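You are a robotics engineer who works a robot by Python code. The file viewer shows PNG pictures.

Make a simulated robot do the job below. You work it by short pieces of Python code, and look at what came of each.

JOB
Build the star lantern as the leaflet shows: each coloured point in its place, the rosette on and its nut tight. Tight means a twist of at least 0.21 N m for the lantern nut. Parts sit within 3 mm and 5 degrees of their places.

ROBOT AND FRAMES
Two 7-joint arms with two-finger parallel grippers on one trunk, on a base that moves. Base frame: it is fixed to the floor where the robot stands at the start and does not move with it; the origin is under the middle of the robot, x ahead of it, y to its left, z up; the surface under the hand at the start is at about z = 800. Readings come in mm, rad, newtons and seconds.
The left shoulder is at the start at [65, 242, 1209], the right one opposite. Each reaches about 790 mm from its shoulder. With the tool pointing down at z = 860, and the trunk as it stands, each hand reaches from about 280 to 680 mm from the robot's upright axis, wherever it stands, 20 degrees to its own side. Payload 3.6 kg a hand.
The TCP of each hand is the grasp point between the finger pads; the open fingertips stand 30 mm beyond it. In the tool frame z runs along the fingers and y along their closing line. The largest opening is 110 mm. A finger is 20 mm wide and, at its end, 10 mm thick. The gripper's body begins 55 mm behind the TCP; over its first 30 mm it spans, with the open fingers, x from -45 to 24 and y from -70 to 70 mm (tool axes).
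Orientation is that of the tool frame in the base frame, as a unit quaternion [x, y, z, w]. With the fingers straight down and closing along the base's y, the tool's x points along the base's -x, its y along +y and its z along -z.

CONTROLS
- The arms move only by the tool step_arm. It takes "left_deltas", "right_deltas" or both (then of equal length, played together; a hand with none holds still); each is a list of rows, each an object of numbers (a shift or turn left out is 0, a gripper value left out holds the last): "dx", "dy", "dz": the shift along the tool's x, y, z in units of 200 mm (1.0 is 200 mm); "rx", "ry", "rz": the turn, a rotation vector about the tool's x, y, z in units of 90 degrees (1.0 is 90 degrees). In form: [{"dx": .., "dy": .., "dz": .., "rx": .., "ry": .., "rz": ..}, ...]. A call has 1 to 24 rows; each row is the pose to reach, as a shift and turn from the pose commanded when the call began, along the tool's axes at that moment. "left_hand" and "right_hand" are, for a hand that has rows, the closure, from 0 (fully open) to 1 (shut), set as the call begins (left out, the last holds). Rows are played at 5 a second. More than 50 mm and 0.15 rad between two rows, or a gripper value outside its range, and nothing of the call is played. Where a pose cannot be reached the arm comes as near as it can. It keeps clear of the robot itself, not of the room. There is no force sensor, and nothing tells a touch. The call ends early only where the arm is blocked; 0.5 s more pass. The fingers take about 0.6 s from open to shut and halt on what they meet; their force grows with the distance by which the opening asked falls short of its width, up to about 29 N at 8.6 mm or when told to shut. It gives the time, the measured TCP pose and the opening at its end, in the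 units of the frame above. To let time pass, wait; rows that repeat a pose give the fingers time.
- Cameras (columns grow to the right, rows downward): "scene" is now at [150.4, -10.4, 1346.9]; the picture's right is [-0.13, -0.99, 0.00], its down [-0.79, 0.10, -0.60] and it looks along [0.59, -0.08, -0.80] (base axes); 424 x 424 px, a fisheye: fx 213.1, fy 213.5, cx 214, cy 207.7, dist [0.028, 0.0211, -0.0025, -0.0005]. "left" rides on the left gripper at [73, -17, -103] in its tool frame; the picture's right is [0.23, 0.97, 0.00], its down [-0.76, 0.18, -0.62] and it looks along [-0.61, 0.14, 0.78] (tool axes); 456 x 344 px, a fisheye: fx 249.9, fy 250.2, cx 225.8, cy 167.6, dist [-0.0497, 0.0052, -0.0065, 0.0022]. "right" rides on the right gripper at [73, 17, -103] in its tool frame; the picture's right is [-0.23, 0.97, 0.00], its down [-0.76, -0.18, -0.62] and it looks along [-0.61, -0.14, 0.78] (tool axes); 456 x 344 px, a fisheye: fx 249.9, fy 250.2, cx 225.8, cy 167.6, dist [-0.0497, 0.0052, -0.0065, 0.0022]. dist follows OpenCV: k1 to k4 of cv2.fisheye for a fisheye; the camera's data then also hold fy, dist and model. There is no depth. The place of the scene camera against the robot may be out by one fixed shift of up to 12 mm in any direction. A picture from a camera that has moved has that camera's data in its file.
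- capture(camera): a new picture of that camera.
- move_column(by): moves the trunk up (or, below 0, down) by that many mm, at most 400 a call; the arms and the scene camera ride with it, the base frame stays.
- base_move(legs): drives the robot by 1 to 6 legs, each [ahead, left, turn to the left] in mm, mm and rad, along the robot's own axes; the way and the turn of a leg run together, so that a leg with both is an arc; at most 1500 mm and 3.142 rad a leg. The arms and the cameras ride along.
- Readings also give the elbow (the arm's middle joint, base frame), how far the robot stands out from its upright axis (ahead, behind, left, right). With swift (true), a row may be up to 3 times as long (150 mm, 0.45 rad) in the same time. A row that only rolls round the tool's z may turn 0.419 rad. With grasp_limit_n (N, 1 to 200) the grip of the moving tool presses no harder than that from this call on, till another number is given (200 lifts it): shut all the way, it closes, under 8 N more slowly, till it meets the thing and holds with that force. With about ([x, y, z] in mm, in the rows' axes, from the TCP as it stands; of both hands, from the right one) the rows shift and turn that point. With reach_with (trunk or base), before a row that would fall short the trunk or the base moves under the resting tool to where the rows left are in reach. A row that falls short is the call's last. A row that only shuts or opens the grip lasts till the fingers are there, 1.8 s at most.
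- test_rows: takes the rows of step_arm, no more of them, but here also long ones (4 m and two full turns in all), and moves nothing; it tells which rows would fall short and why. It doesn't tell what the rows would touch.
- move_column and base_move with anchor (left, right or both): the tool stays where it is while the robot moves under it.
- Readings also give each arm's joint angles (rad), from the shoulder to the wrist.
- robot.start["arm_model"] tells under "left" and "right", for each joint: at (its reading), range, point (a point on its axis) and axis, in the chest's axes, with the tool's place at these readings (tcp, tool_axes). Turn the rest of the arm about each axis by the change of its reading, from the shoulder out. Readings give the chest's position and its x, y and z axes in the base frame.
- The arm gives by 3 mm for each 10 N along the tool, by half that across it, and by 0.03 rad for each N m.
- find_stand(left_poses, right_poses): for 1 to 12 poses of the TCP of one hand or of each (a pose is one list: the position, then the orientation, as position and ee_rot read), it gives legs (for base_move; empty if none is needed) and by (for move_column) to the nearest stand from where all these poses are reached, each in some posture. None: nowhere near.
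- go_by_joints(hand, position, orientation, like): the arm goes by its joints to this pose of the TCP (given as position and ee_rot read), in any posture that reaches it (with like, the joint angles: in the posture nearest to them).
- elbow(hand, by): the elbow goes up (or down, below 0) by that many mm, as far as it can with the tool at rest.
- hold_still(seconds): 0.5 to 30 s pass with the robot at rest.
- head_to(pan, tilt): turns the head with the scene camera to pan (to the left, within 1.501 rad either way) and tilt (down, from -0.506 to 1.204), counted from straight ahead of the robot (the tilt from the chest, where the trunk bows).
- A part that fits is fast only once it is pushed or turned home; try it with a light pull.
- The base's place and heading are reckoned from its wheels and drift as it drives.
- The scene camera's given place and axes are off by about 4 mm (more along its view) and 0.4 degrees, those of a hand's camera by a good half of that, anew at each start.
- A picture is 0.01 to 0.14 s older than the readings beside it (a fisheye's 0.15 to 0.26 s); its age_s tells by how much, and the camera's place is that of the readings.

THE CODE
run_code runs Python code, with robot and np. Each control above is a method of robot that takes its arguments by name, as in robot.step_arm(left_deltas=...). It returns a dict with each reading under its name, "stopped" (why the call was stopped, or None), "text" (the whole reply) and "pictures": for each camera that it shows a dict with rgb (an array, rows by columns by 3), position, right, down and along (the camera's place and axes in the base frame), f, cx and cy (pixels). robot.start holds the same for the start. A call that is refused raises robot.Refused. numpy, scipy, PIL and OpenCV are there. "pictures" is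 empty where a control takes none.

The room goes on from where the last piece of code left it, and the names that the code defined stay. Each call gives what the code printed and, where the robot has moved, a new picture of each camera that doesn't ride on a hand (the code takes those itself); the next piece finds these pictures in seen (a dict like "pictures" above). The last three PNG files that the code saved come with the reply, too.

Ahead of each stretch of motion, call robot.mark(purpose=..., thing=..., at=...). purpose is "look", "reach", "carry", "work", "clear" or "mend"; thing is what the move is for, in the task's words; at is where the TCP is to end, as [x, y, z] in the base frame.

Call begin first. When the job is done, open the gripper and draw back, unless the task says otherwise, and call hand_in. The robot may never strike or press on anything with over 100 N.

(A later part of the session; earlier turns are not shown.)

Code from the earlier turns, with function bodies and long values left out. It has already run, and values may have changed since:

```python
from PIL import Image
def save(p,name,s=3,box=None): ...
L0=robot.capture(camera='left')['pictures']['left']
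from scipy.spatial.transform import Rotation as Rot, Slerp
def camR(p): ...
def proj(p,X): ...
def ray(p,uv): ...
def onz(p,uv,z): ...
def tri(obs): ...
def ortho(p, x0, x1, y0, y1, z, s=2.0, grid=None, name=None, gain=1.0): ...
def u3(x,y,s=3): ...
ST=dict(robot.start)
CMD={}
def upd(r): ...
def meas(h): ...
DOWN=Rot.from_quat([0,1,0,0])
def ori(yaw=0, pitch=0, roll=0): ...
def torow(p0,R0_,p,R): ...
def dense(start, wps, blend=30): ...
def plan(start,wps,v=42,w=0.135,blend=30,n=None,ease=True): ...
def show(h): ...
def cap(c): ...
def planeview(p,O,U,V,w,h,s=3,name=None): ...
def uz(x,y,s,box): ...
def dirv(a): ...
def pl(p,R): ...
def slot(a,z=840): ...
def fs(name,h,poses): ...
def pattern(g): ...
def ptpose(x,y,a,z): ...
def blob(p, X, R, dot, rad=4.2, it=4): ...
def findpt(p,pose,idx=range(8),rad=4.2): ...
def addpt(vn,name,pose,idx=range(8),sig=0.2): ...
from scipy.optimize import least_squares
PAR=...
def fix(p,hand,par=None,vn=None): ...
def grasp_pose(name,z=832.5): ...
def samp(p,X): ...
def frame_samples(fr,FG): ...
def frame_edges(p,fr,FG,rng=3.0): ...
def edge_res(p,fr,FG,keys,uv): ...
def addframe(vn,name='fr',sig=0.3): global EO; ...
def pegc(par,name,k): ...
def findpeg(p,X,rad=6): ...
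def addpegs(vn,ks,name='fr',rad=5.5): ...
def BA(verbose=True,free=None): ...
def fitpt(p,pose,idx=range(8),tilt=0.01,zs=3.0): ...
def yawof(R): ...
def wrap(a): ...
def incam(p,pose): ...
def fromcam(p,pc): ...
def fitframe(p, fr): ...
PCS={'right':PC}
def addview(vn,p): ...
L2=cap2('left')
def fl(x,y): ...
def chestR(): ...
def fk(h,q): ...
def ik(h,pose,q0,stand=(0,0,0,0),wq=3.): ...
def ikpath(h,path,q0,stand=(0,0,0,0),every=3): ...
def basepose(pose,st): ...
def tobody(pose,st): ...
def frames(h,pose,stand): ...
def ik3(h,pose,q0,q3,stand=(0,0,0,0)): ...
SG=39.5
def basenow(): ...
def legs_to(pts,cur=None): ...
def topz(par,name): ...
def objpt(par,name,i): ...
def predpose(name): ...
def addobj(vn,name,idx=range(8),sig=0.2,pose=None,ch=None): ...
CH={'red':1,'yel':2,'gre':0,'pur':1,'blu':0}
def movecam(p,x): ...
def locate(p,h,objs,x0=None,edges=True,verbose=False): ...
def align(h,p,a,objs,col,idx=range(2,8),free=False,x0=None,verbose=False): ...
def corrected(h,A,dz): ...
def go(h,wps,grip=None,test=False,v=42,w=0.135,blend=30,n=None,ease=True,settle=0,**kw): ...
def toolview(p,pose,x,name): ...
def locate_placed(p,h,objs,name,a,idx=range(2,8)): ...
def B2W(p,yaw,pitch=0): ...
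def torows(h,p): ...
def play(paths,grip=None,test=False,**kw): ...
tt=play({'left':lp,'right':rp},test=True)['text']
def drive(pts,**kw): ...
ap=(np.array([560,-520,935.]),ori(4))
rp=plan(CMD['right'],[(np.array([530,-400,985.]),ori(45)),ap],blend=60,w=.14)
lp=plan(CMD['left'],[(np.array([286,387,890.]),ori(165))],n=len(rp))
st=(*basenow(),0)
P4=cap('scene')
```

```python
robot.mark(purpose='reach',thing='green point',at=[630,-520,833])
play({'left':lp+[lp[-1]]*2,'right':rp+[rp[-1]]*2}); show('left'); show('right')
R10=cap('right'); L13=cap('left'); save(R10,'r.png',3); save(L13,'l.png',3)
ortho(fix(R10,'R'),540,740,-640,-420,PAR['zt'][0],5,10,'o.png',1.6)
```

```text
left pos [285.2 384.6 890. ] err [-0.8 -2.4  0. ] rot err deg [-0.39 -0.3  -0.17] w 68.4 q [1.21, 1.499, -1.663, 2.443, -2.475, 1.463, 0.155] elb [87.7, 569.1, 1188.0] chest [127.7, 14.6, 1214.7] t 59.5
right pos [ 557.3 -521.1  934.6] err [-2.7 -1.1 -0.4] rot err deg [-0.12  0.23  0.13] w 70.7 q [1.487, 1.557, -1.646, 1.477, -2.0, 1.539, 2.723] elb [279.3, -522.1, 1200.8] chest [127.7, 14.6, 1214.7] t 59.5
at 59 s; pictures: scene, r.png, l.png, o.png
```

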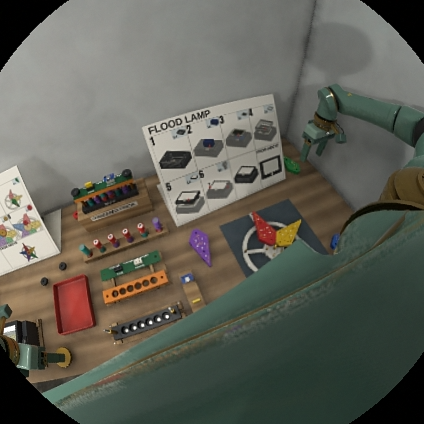

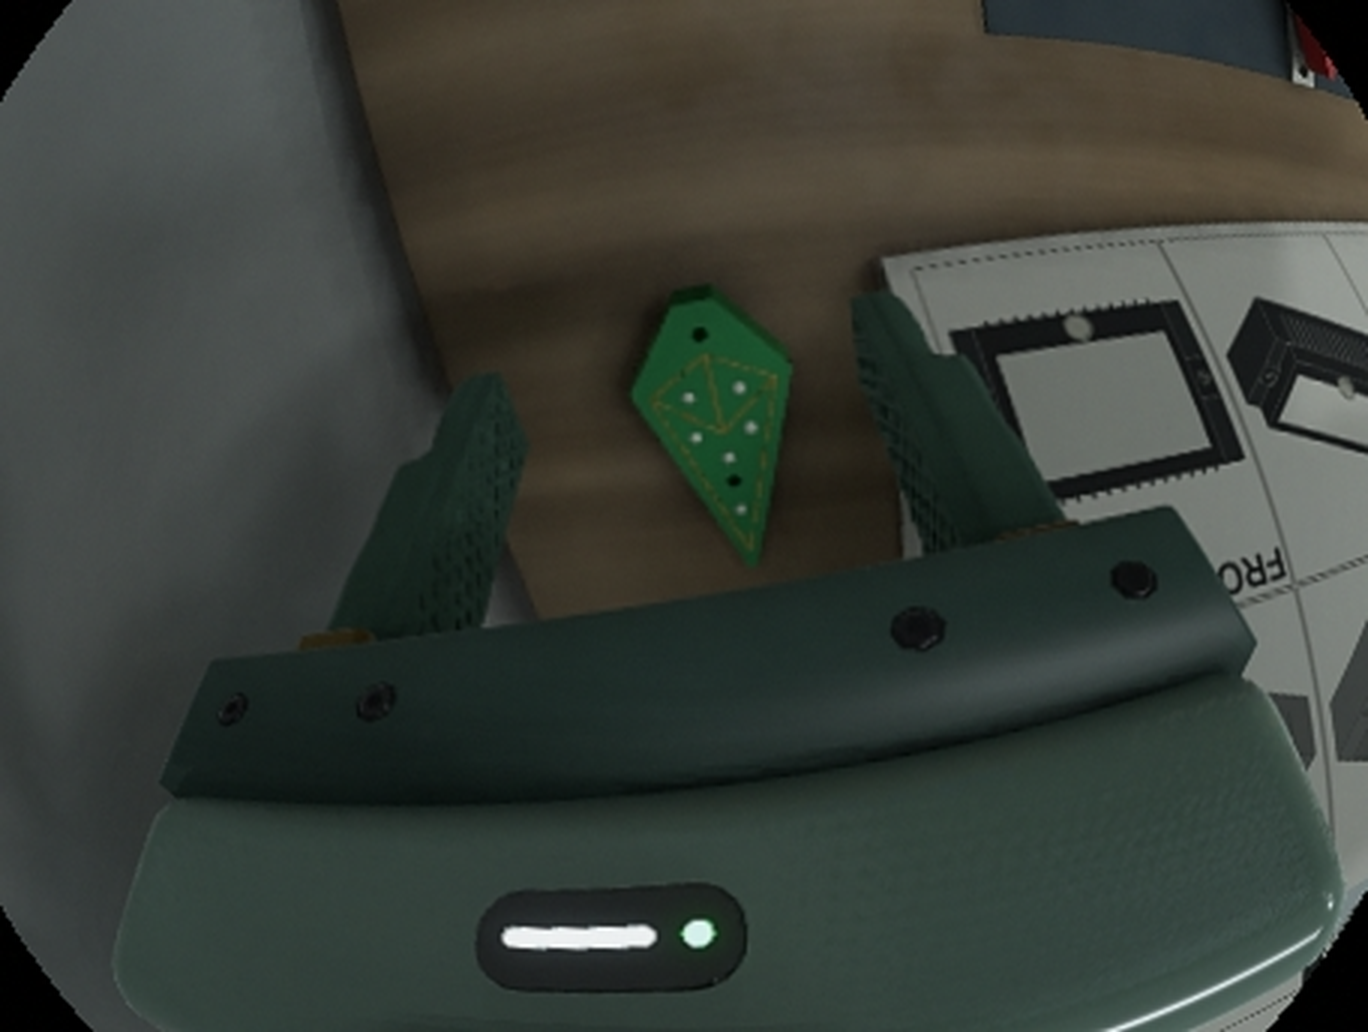

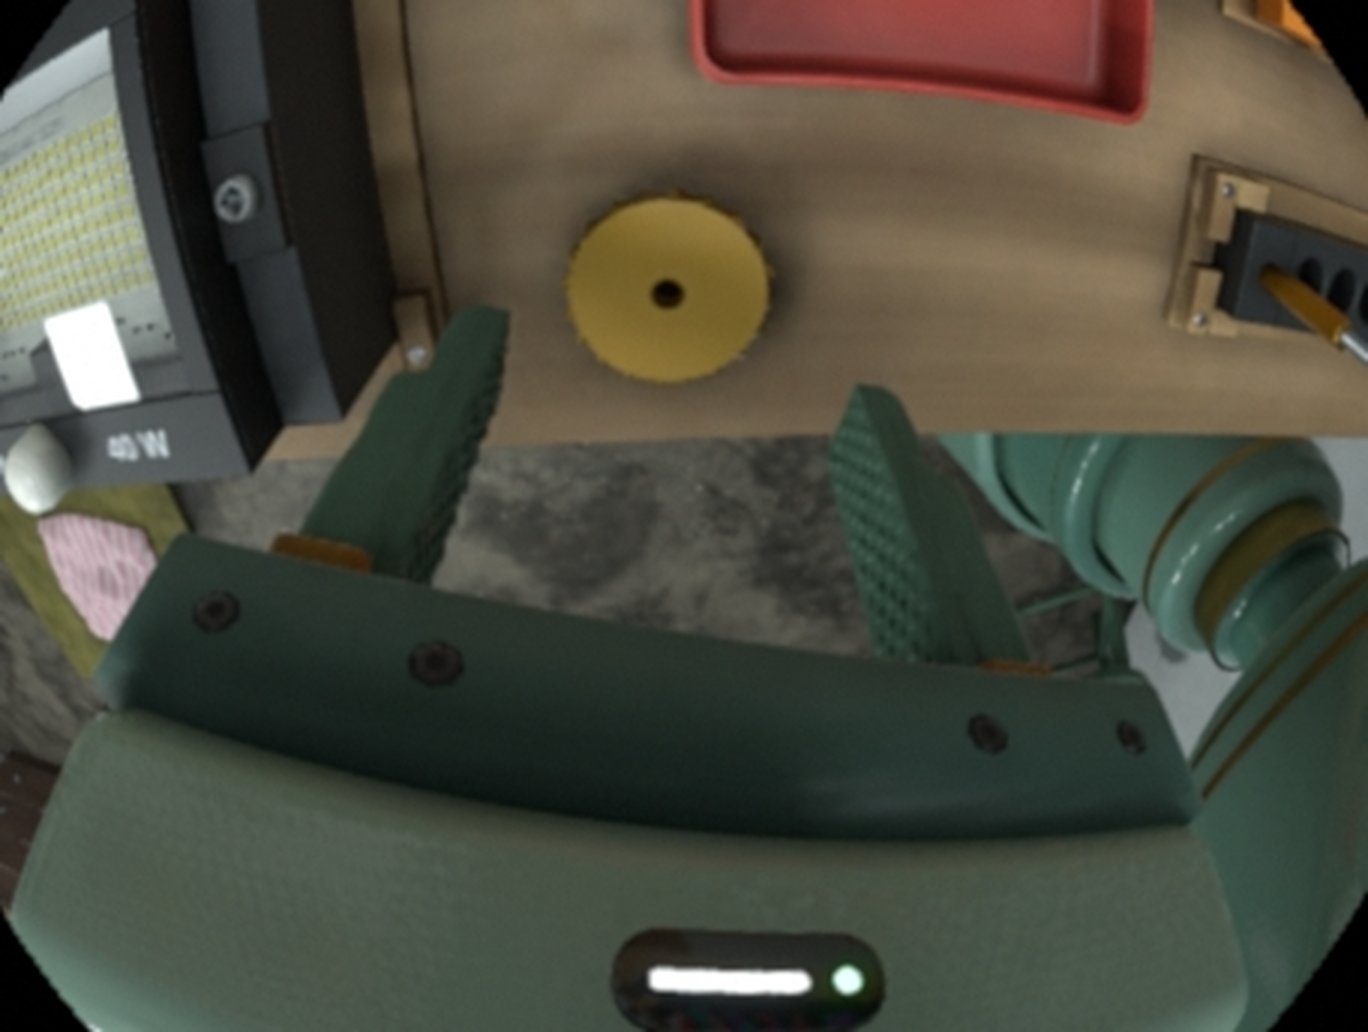

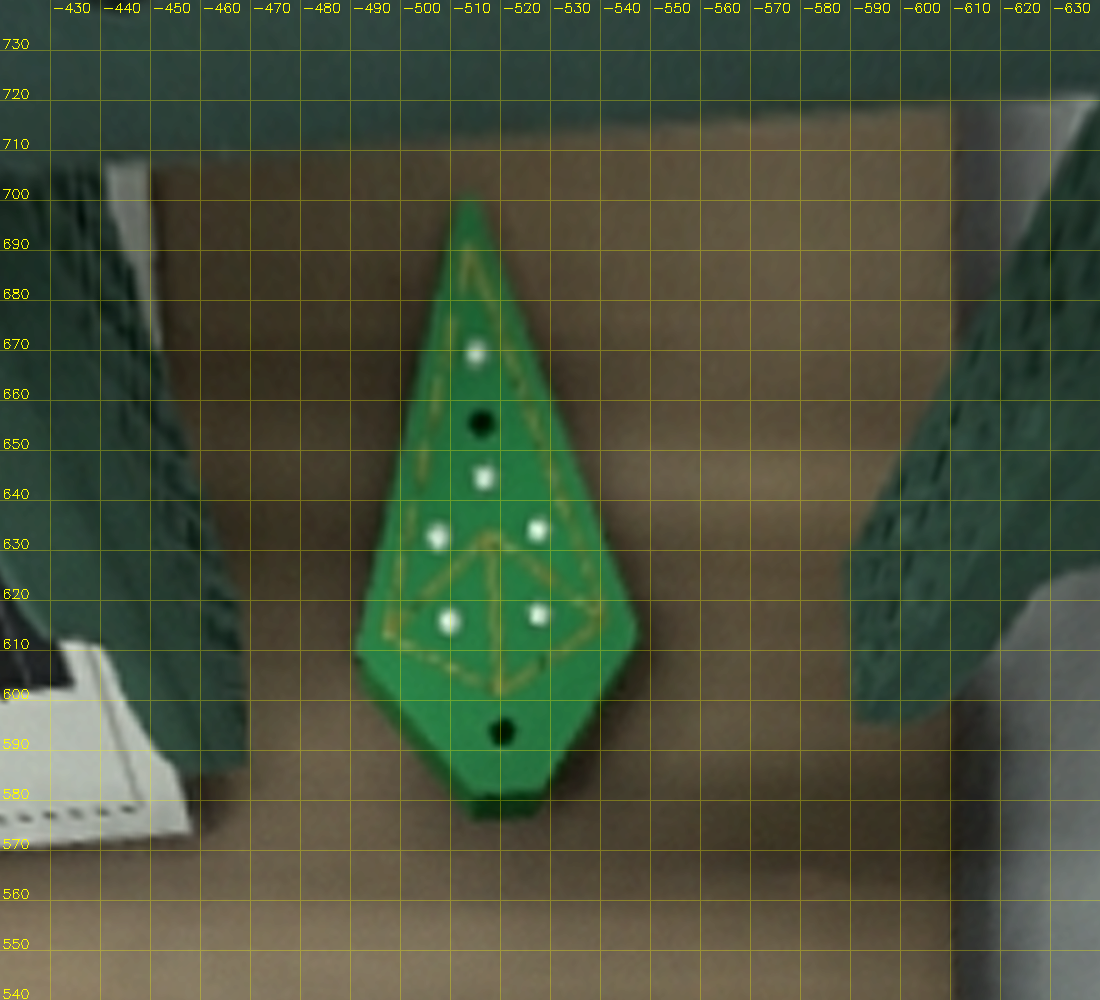

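```python
q=fix(R10,'R'); q['dotch']=0
pose,rms=fitpt(q,ptpose(593.6,-520.3,3.8,PAR['zt'][0]),tilt=.002,zs=1); print(pose[0],yawof(pose[1]),rms)
GRN=np.r_[pose[0][:2],yawof(pose[1])]; print('leaflet corner',onz(q,u3(882,258),803),'flap',onz(q,u3(903,555),801))
def circle(p,c,z,r0,fn,rng=4,angs=None,sign=1):
    c=np.array(c[:2],float); t=np.arange(-rng,rng+.01,.2)
    for it in range(3):
        pts=[]
        for a in (np.arange(0,360,6) if angs is None else angs):
            col,uv=samp(p,np.r_[c,z]+(r0+t)[:,None]*dirv(a)); f=sign*fn(col); mid=(f[:4].mean()+f[-4:].mean())/2
            i=np.where((f[:-1]>=mid)&(f[1:]<mid))[0]
            if len(i)>=1 and f[:4].mean()-f[-4:].mean()>12: i=i[0]; pts.append(c+(r0+t[i]+.2*(f[i]-mid)/(f[i]-f[i+1]))*dirv(a)[:2])
        pts=np.array(pts); s=least_squares(lambda x:np.hypot(*(pts-x[:2]).T)-x[2],np.r_[c,r0],loss='soft_l1',f_scale=.2); c=s.x[:2]; r0=s.x[2]
    return c,r0,len(pts),np.median(np.abs(s.fun))
yel=lambda c:c[...,0]+c[...,1]-2*c[...,2]; lum=lambda c:c@[.299,.587,.114]
for z in(806,810,814):
    for n,p in(('L0',L0),('L13',L13)):
        q=fix(p,'L'); c0=onz(q,u3(1077,162) if n=='L0' else u3(667,293),z)
        print(z,n,circle(q,c0,z,27,yel),circle(q,c0,z,4,lum,2.5,sign=-1))
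Image.fromarray(L2['rgb'][::-1,::-1]).crop((250,250,320,300)).resize((1120,800),Image.LANCZOS).save('l.png')
save(L13,'l2.png',12,(178,52,268,137))
```

```text
[ 593.39901502 -520.42397246  814.89463019] 3.9266226873804686 0.053352942571526334
leaflet corner [ 578.05865763 -455.27160964  803.        ] flap [ 718.19906468 -445.92299164  801.        ]
806 L0 (array([284.79455951, 386.70933866]), np.float64(26.717136070511927), 60, np.float64(0.10859003101428044)) (array([284.66875771, 387.10239178]), np.float64(3.71464252360575), 60, np.float64(0.030605139934468673))
806 L13 (array([285.53023581, 388.15099586]), np.float64(27.12716281055379), 60, np.float64(0.15279915754012308)) (array([285.15064103, 388.07069213]), np.float64(4.170123799640538), 60, np.float64(0.03893025788967375))
810 L0 (array([284.70589681, 384.30642494]), np.float64(26.377465908845785), 60, np.float64(0.11089841105456877)) (array([284.58530086, 384.69146115]), np.float64(3.668786745558767), 60, np.float64(0.029442234954868418))
810 L13 (array([287.15948569, 388.02864947]), np.float64(26.547125474169718), 60, np.float64(0.15558668939757503)) (array([286.78743055, 387.95251406]), np.float64(4.079949699393338), 60, np.float64(0.0380206247330519))
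814 L0 (array([284.618275  , 381.89308192]), np.float64(26.037975718373893), 60, np.float64(0.106998916713966)) (array([284.5022422 , 382.28417422]), np.float64(3.6244603807554654), 60, np.float64(0.026019601063631326))
814 L13 (array([288.78662108, 387.90614474]), np.float64(25.965791336464115), 60, np.float64(0.15352010018141726)) (array([288.42674612, 387.83302407]), np.float64(3.9896150018564644), 60, np.float64(0.039042364126449236))
at 59 s; pictures: l.png, l2.png
```

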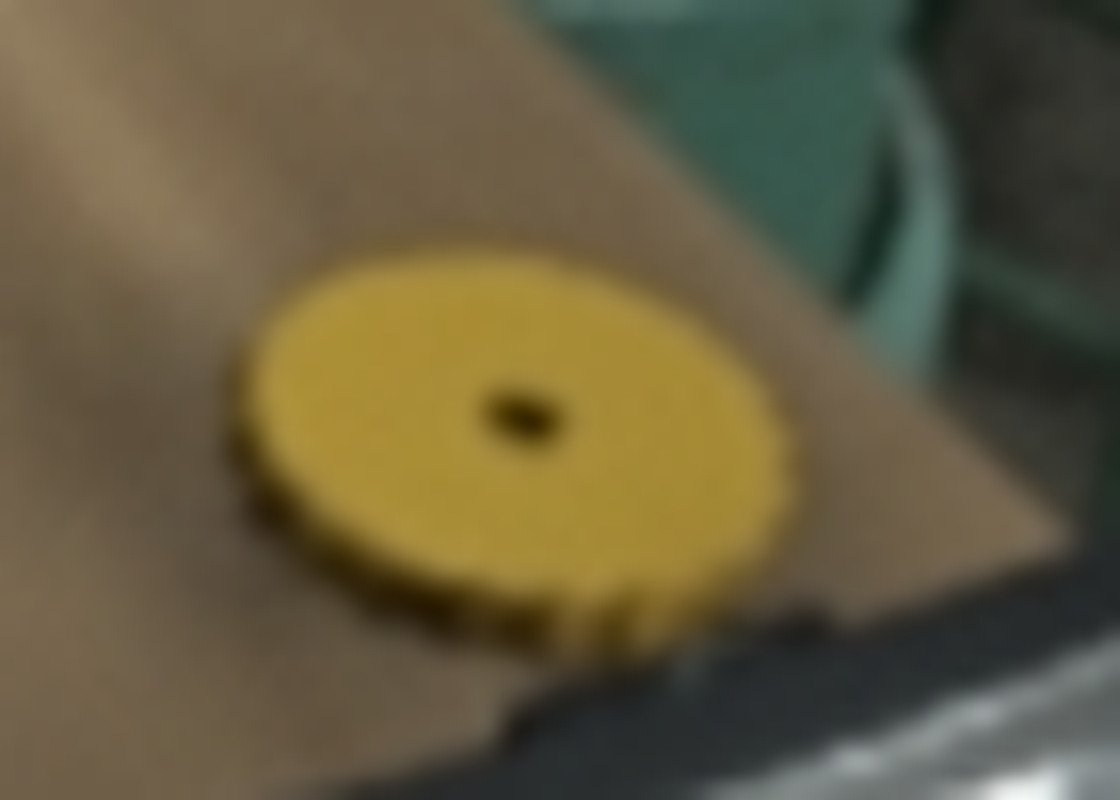

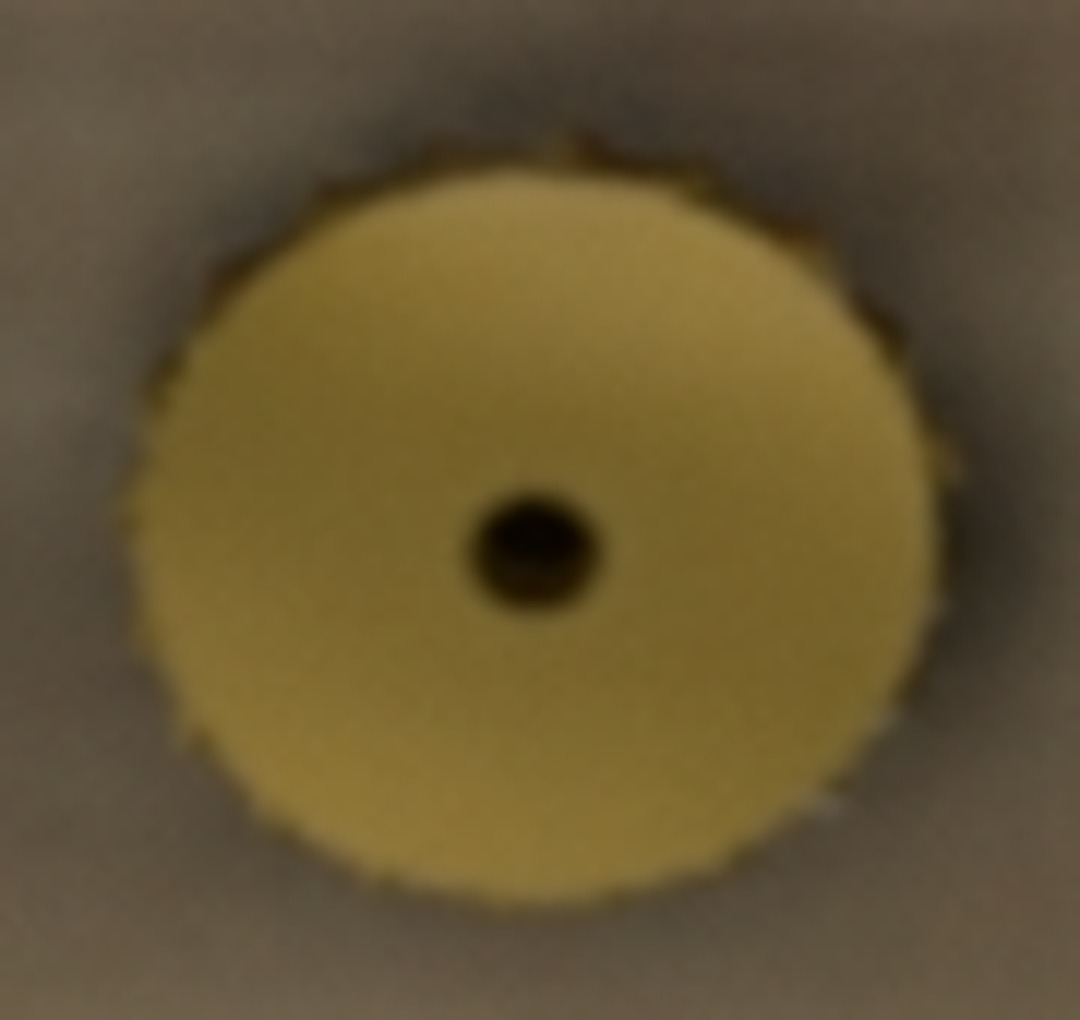

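```python
def tcp_cam(p,h): return np.array(p['position'])-p['tcp'][1].apply([73,17 if h=='right' else -17,-103])
def aim(h,p,pos,R):
    # command that brings the tool, as located by picture p, to pos; height is taken from the command itself
    d=CMD[h][0]-tcp_cam(p,h); print('cmd-cam',d.round(1)); d[2]=0.5*d[2]
    return (np.array(pos)+d,R)
a=GRN[2]; gp=aim('right',R10,np.r_[GRN[:2],833]+SG*dirv(a)+[0,-1.5,0],ori(a)); print(gp[0])
robot.mark(purpose='reach',thing='green point',at=gp[0].tolist())
print(go('right',[(gp[0]+[-6,-2,38],gp[1]),gp],test=True)['text'])
go('right',[(gp[0]+[-6,-2,38],gp[1]),gp],v=20,blend=20,grip=0.39,settle=1); show('right')
R11=cap('right'); save(R11,'r.png',3)
q=fix(R11,'R'); q['dotch']=0; pose,rms=fitpt(q,ptpose(*GRN,PAR['zt'][0]),tilt=.002,zs=2); print(R11['tcp'][1].inv().apply(pose[0]-tcp_cam(R11,'right')),yawof(pose[1]),rms)
```

```text
cmd-cam [2.2 1.4 0.8]
[ 634.97698018 -517.79652553  833.38230035]
every row is in reach
right pos [ 632.9 -517.6  833.4] err [-2.1  0.2  0. ] rot err deg [-0.13  0.34  0.2 ] w 66.6 q [1.321, 1.141, -1.737, 0.881, -1.716, 1.281, 2.601] elb [381.8, -460.7, 1156.0] chest [126.1, 15.0, 1215.5] t 61.5
[38.96525697  1.1429028  18.79781183] 3.7516968338154353 0.09583591526583222
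at 62 s; pictures: scene, r.png
```

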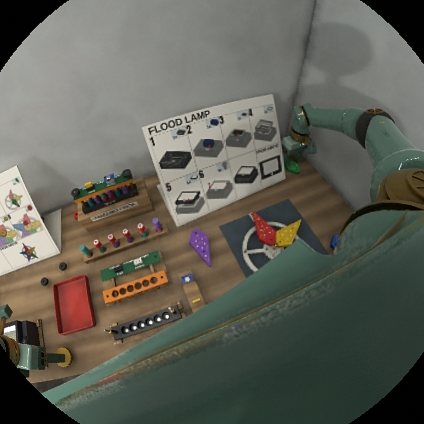

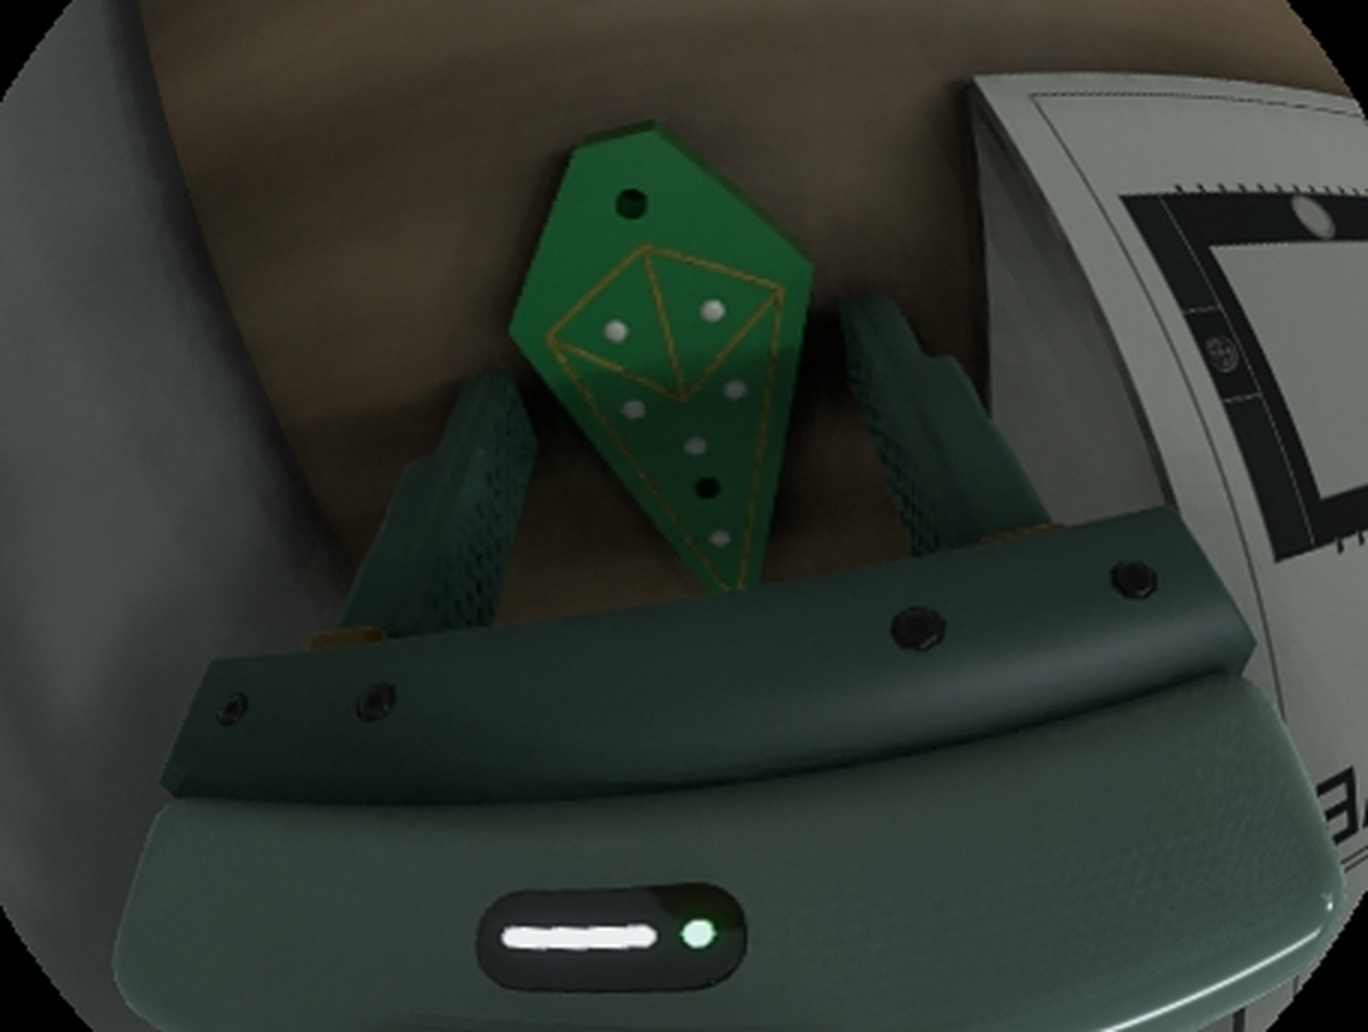

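```python
go('right',[CMD['right']],grip=1,n=1,grasp_limit_n=20); show('right')
R12=cap('right')
def record(h,p,guess,col):
    q=fix(p,h[0].upper()); q['dotch']=CH[col]; pose,rms=fitpt(q,guess,tilt=.002,zs=2); PCS[h]=incam(q,pose)
    print('held',p['tcp'][1].inv().apply(pose[0]-tcp_cam(p,h)).round(2),round(yawof(pose[1]),2),'rms',round(rms,2),'tilt',np.degrees(pose[1].apply([0,0,1])[:2]).round(2))
record('right',R12,ptpose(*GRN,PAR['zt'][0]),'gre')
gl=aim('left',L13,[286.3,388,832.2],ori(165)); print(gl[0])
robot.mark(purpose='reach',thing='rosette',at=gl[0].tolist())
go('left',[(gl[0]+[0,0,22],gl[1]),gl],v=22,settle=1); show('left')
L14=cap('left'); save(L14,'l.png',3)
q=fix(L14,'L')
for z in(806,808,810):
    c0=onz(q,proj(q,[286.5,388,808]),z); a=circle(q,c0,z,27,yel); b=circle(q,c0,z,4,lum,2.5,sign=-1); print(z,a,b,L14['tcp'][1].inv().apply(np.r_[b[0],z]-tcp_cam(L14,'left')))
```

```text
right pos [ 633.1 -517.9  833.4] err [-1.9 -0.1  0. ] rot err deg [-0.24  0.34  0.2 ] w 48.7 q [1.321, 1.141, -1.737, 0.881, -1.716, 1.281, 2.601] elb [381.8, -460.7, 1156.0] chest [125.9, 15.1, 1215.5] t 62.7
held [38.81  0.59 18.23] 3.91 rms 0.11 tilt [-0.03 -0.02]
cmd-cam [-0.9  3.5 -2. ]
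[285.37248868 391.49498861 831.20036958]
left pos [284.  388.9 831.9] err [-1.4 -2.6  0.7] rot err deg [-0.26 -0.2  -0.17] w 68.4 q [1.082, 1.414, -1.724, 2.306, -2.562, 1.297, 0.241] elb [106.1, 567.2, 1164.9] chest [126.0, 15.1, 1215.5] t 63.9
806 (array([285.67331274, 388.94710539]), np.float64(27.027683880599497), 60, np.float64(0.14846504073697275)) (array([285.15335012, 388.85844216]), np.float64(4.276780233076019), 60, np.float64(0.028134372545827624)) [ 0.93451067  0.73653666 27.43918457]
808 (array([286.82068801, 388.94169871]), np.float64(26.606095008949335), 60, np.float64(0.15045674339216042)) (array([286.30741685, 388.8555318 ]), np.float64(4.20963097588356), 60, np.float64(0.02699487711738957)) [ 2.05808179  0.44413297 25.44319697]
810 (array([287.96818022, 388.93551848]), np.float64(26.18539806424267), 60, np.float64(0.146274216689811)) (array([287.46179229, 388.85314156]), np.float64(4.142004342131483), 60, np.float64(0.030776640210898876)) [ 3.18181473  0.15114649 23.4472081 ]
at 64 s; pictures: scene, l.png
```

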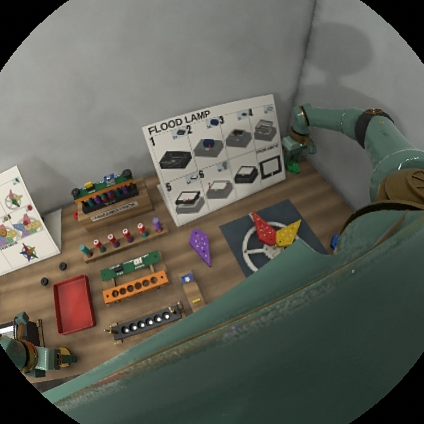

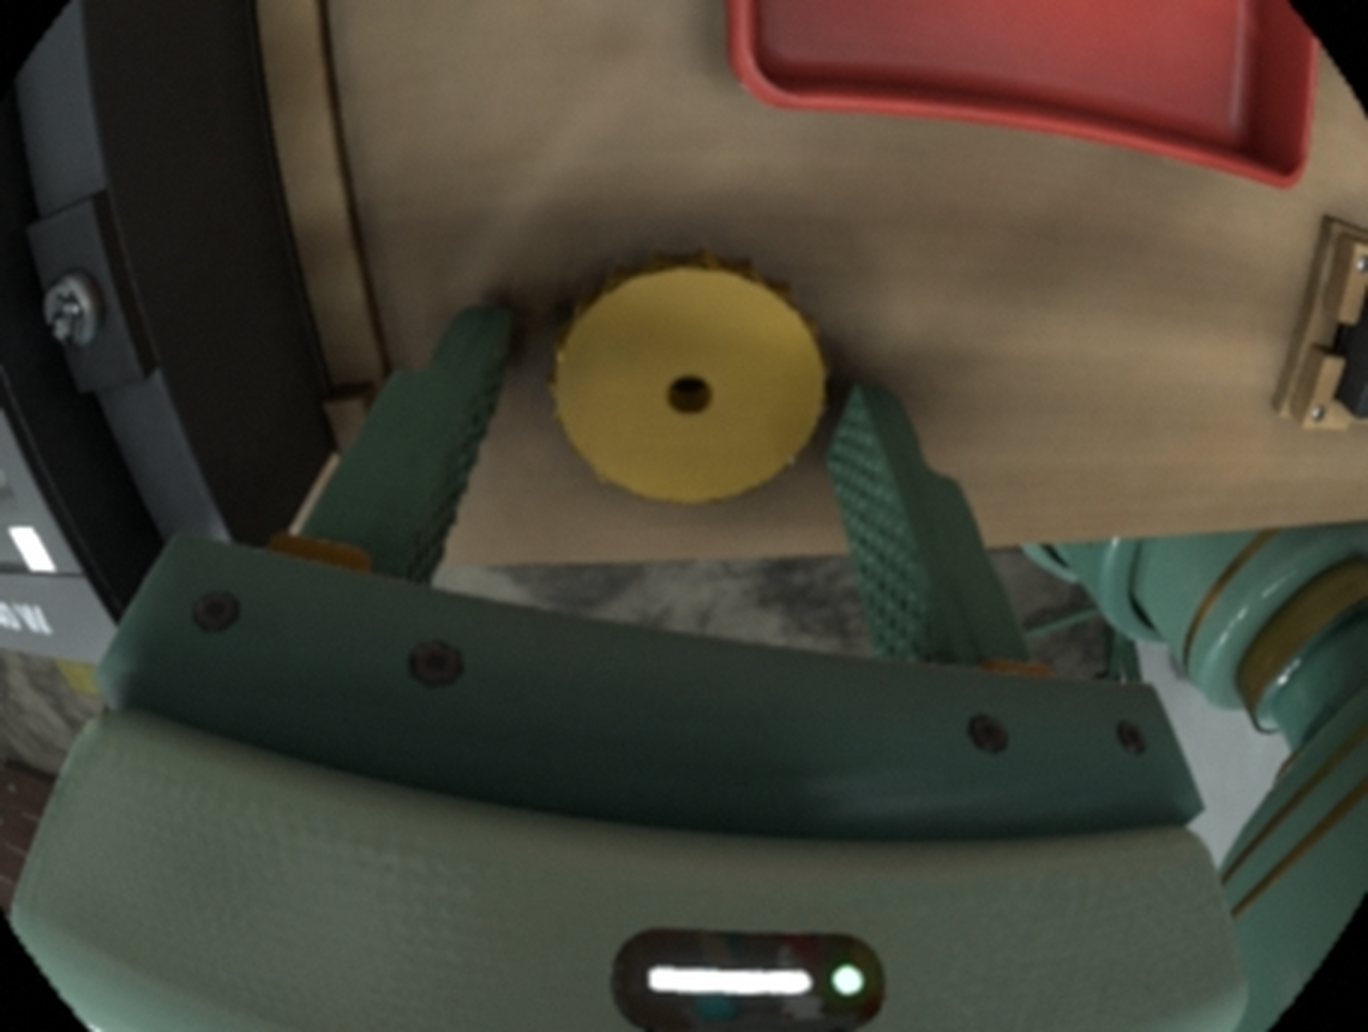

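```python
go('left',[CMD['left']],grip=1,n=1,grasp_limit_n=18); show('left')
L15=cap('left'); q=fix(L15,'L'); z=806.4
a=circle(q,[285.9,388.9],z,27,yel); b=circle(q,a[0],z,4,lum,2.5,sign=-1); print(a,b)
ROSC=incam(q,(np.r_[b[0],z],Rot.identity())); ROSR=a[1]; ROSuv=proj(q,np.r_[b[0],z]); print(ROSuv)
p0,Rq=CMD['right']; l0,Lq=CMD['left']
stB=(*basenow(),0); stA2=(78,38,-30,0)
endb=tobody((slot(-144,945),ori(-144)),stA2); print('green hover in body',endb[0])
endw=basepose(endb,stB); print(endw[0],yawof(endw[1])+180)
rp=plan(CMD['right'],[(p0+[-4,-2,35],Rq),(np.array([545,-517,930.]),Rq),(np.array([490,-420,950.]),ori(70)),(np.array([460,-300,950.]),ori(170)),endw],blend=25,w=.14)
lp=plan(CMD['left'],[(l0+[0,0,60],Lq),B2W((380,330,975),165)],blend=40,v=25)
print(len(rp),len(lp),play({'left':lp,'right':rp},test=True)['text'])
ikpath('right',rp,ST['right_joint angles'],stB,every=4); ikpath('left',lp,ST['left_joint angles'],stB,every=4)
```

```text
left pos [284.2 388.4 832.2] err [-1.2 -3.1  1. ] rot err deg [-0.36 -0.07  0.3 ] w 53.8 q [1.082, 1.412, -1.723, 2.306, -2.56, 1.3, 0.248] elb [106.1, 567.2, 1164.9] chest [125.9, 15.1, 1215.5] t 64.9
(array([287.33903075, 390.71171867]), np.float64(27.324231855714263), 60, np.float64(0.21873511539576462)) (array([286.66262114, 390.52787447]), np.float64(4.3080559136909935), 60, np.float64(0.035480208105454825))
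[225.53191635 132.52619949]
green hover in body [ 370.90389842 -174.9334871   945.        ]
[475.84505848 -99.61527815 945.        ] 256.48512765089407
36 9 every row is in reach
0 [ 631. -519.  856.] [ 1.4   1.18 -1.74  0.95 -1.77  1.34  2.62] err 0.0 elbow [ 371. -470. 1162.]
4 [ 535. -500.  934.] [ 1.54  1.61 -1.69  1.63 -2.03  1.54  2.62] err 0.0 elbow [ 258. -526. 1203.]
8 [ 509. -453.  943.] [ 1.53  1.67 -1.66  1.87 -2.09  1.57  2.23] err 0.0 elbow [ 240. -530. 1207.]
12 [ 487. -409.  950.] [ 1.51  1.69 -1.64  2.05 -2.14  1.6   1.84] err 0.0 elbow [ 234. -531. 1209.]
16 [ 478. -371.  950.] [ 1.49  1.66 -1.62  2.16 -2.18  1.61  1.43] err 0.0 elbow [ 244. -529. 1207.]
20 [ 468. -333.  950.] [ 1.48  1.6  -1.61  2.25 -2.22  1.63  1.02] err 0.0 elbow [ 261. -525. 1204.]
24 [ 461. -291.  950.] [ 1.48  1.51 -1.62  2.33 -2.27  1.66  0.63] err 0.0 elbow [ 289. -517. 1197.]
28 [ 466. -218.  948.] [ 1.52  1.26 -1.65  2.34 -2.31  1.72  0.31] err 0.0 elbow [ 358. -482. 1185.]
32 [ 472. -145.  946.] [ 1.58  0.99 -1.71  2.28 -2.31  1.72 -0.03] err 0.0 elbow [ 422. -426. 1181.]
35 [ 476. -100.  945.] [ 1.61  0.82 -1.74  2.21 -2.28  1.7  -0.26] err 0.0 elbow [ 452. -384. 1184.]
0 [285. 391. 844.] [ 1.12  1.44 -1.7   2.33 -2.52  1.35  0.2 ] err 0.0 elbow [  97.  565. 1169.]
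4 [328. 394. 924.] [ 1.31  1.44 -1.54  2.35 -2.34  1.62  0.09] err 0.0 elbow [ 106.  566. 1184.]
8 [393. 399. 975.] [ 1.46  1.29 -1.46  2.17 -2.27  1.83  0.05] err 0.0 elbow [ 155.  561. 1186.]
at 65 s; pictures: scene
```

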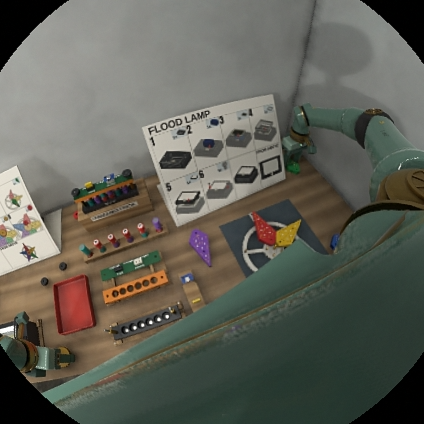

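```python
lp=plan(CMD['left'],[(l0+[0,0,60],Lq),B2W((350,320,990),165)],blend=40,v=22)
robot.mark(purpose='carry',thing='green point',at=slot(-144,842).tolist())
r=play({'left':lp,'right':rp}); show('left'); show('right')
L16=cap('left'); R13=cap('right'); save(L16,'l.png',3); save(R13,'r.png',3)
eb=tobody((np.array(ST['right_elbow']),DOWN),(*basenow(),0)); print('right elbow in body',eb[0],np.hypot(*eb[0][:2]))
```

```text
left pos [363.  380.4 989.5] err [-2.2 -2.8 -0.5] rot err deg [-0.35 -0.22  0.04] w 53.8 q [1.557, 1.353, -1.527, 2.334, -2.236, 1.834, 0.14] elb [142.8, 569.6, 1196.7] chest [127.7, 14.9, 1211.7] t 72.9
right pos [472.6 -99.3 945.5] err [-3.2  0.3  0.5] rot err deg [-0.25 -0.05  0.03] w 48.7 q [1.527, 0.838, -1.649, 2.243, -2.349, 1.792, -0.291] elb [451.2, -386.7, 1163.4] chest [127.7, 14.9, 1211.7] t 72.9
right elbow in body [ 294.42659654 -452.73960424 1163.4       ] 540.0557100892462
at 73 s; pictures: scene, l.png, r.png
```

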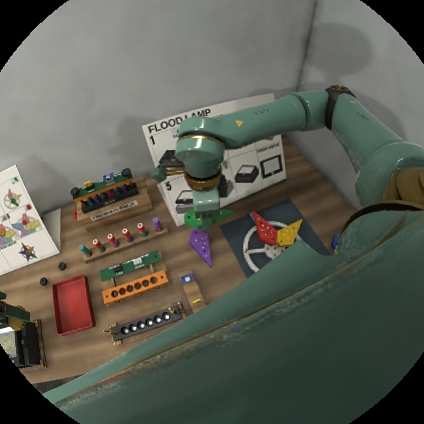

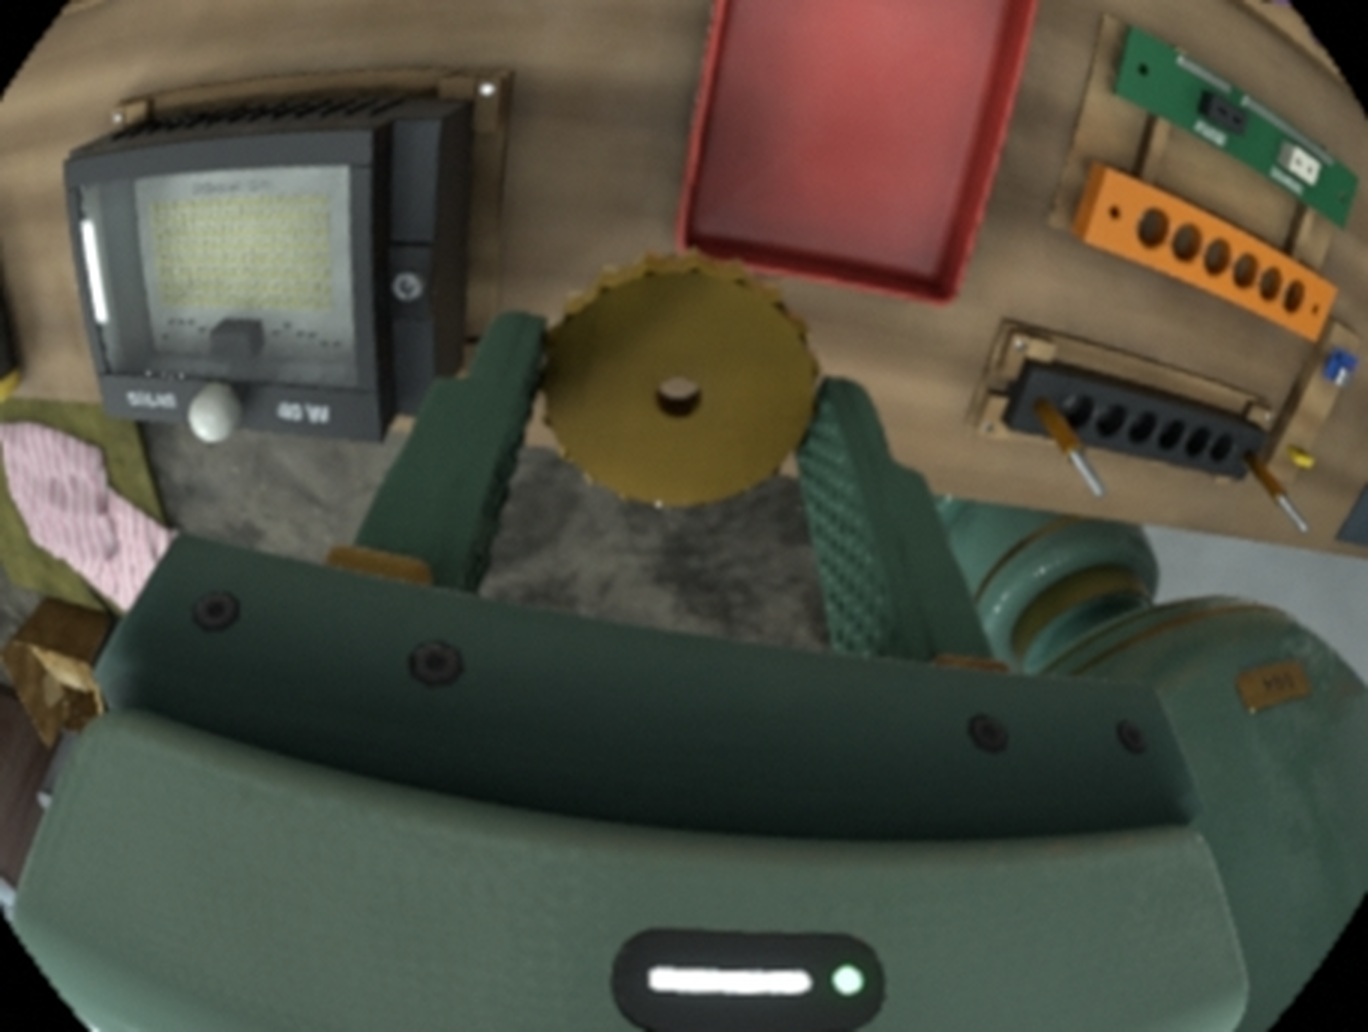

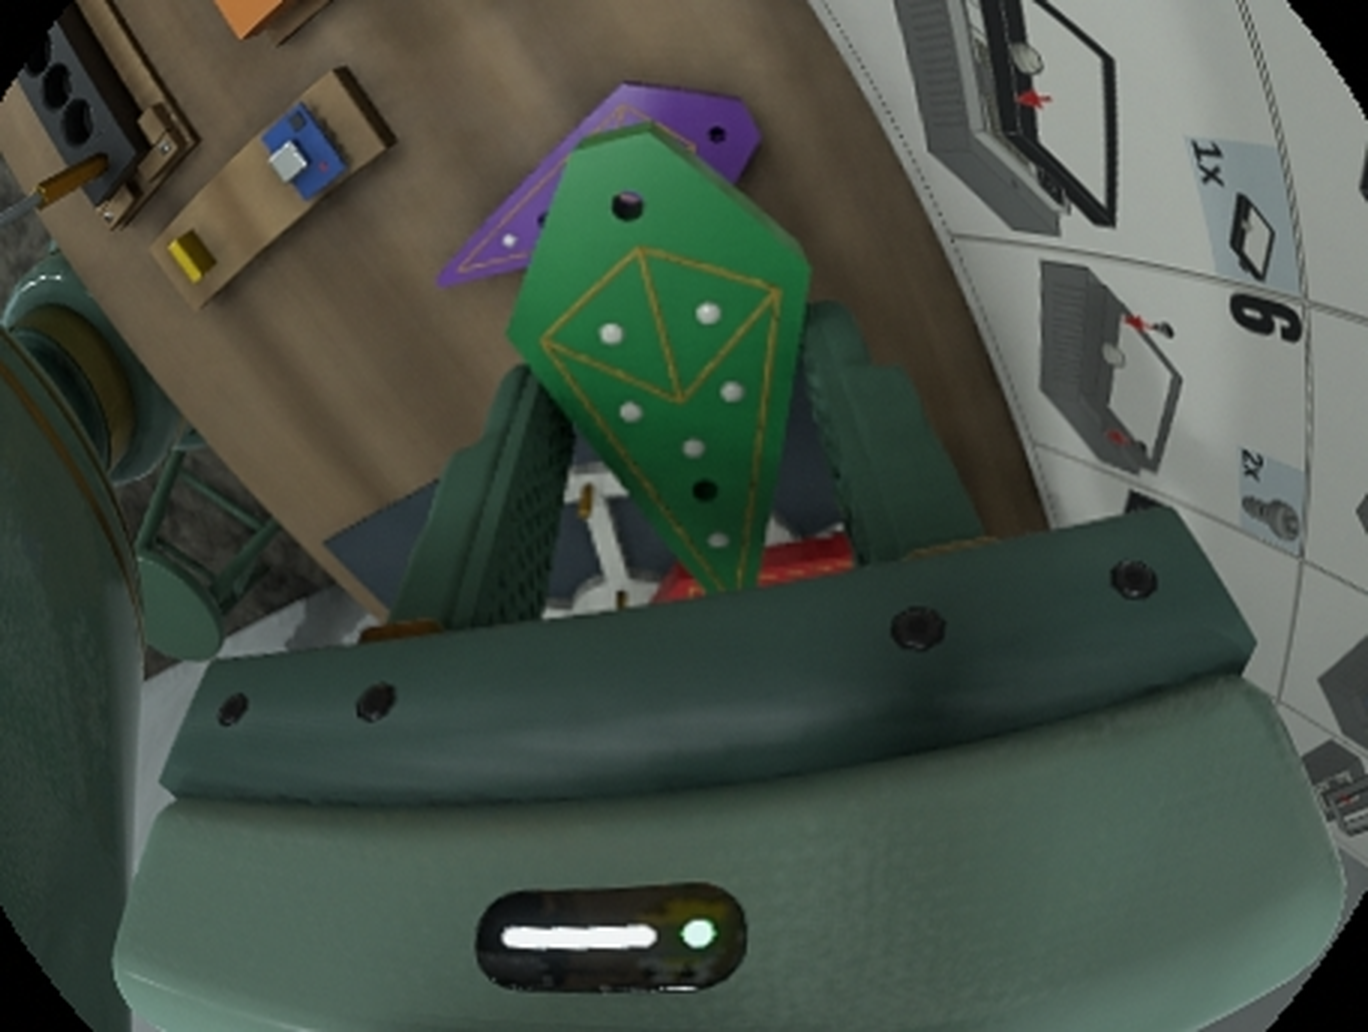

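```python
drive([(78,38,-30)]); upd(robot.hold_still(seconds=0.5)); show('right')
R14=cap('right'); save(R14,'r.png',3)
q=fix(R14,'R'); ortho(q,260,500,-400,-150,PAR['FG'][0]+14.3,4,10,'o.png',1.3)
```

```text
legs [[-7.036 33.085 -0.707]]
base [ 81.5   40.   -31.51] [446.0, 321.0, 606.0, 518.0]
right pos [ 301.9 -299.4  946.2] err [-1.8  2.3  0.4] rot err deg [-0.18  0.19  0.21] w 48.7 q [1.525, 0.838, -1.649, 2.241, -2.349, 1.792, -0.288] elb [97.5, -498.3, 1166.0] chest [121.5, 16.1, 1211.4] t 75.7
at 76 s; pictures: scene, r.png, o.png
```

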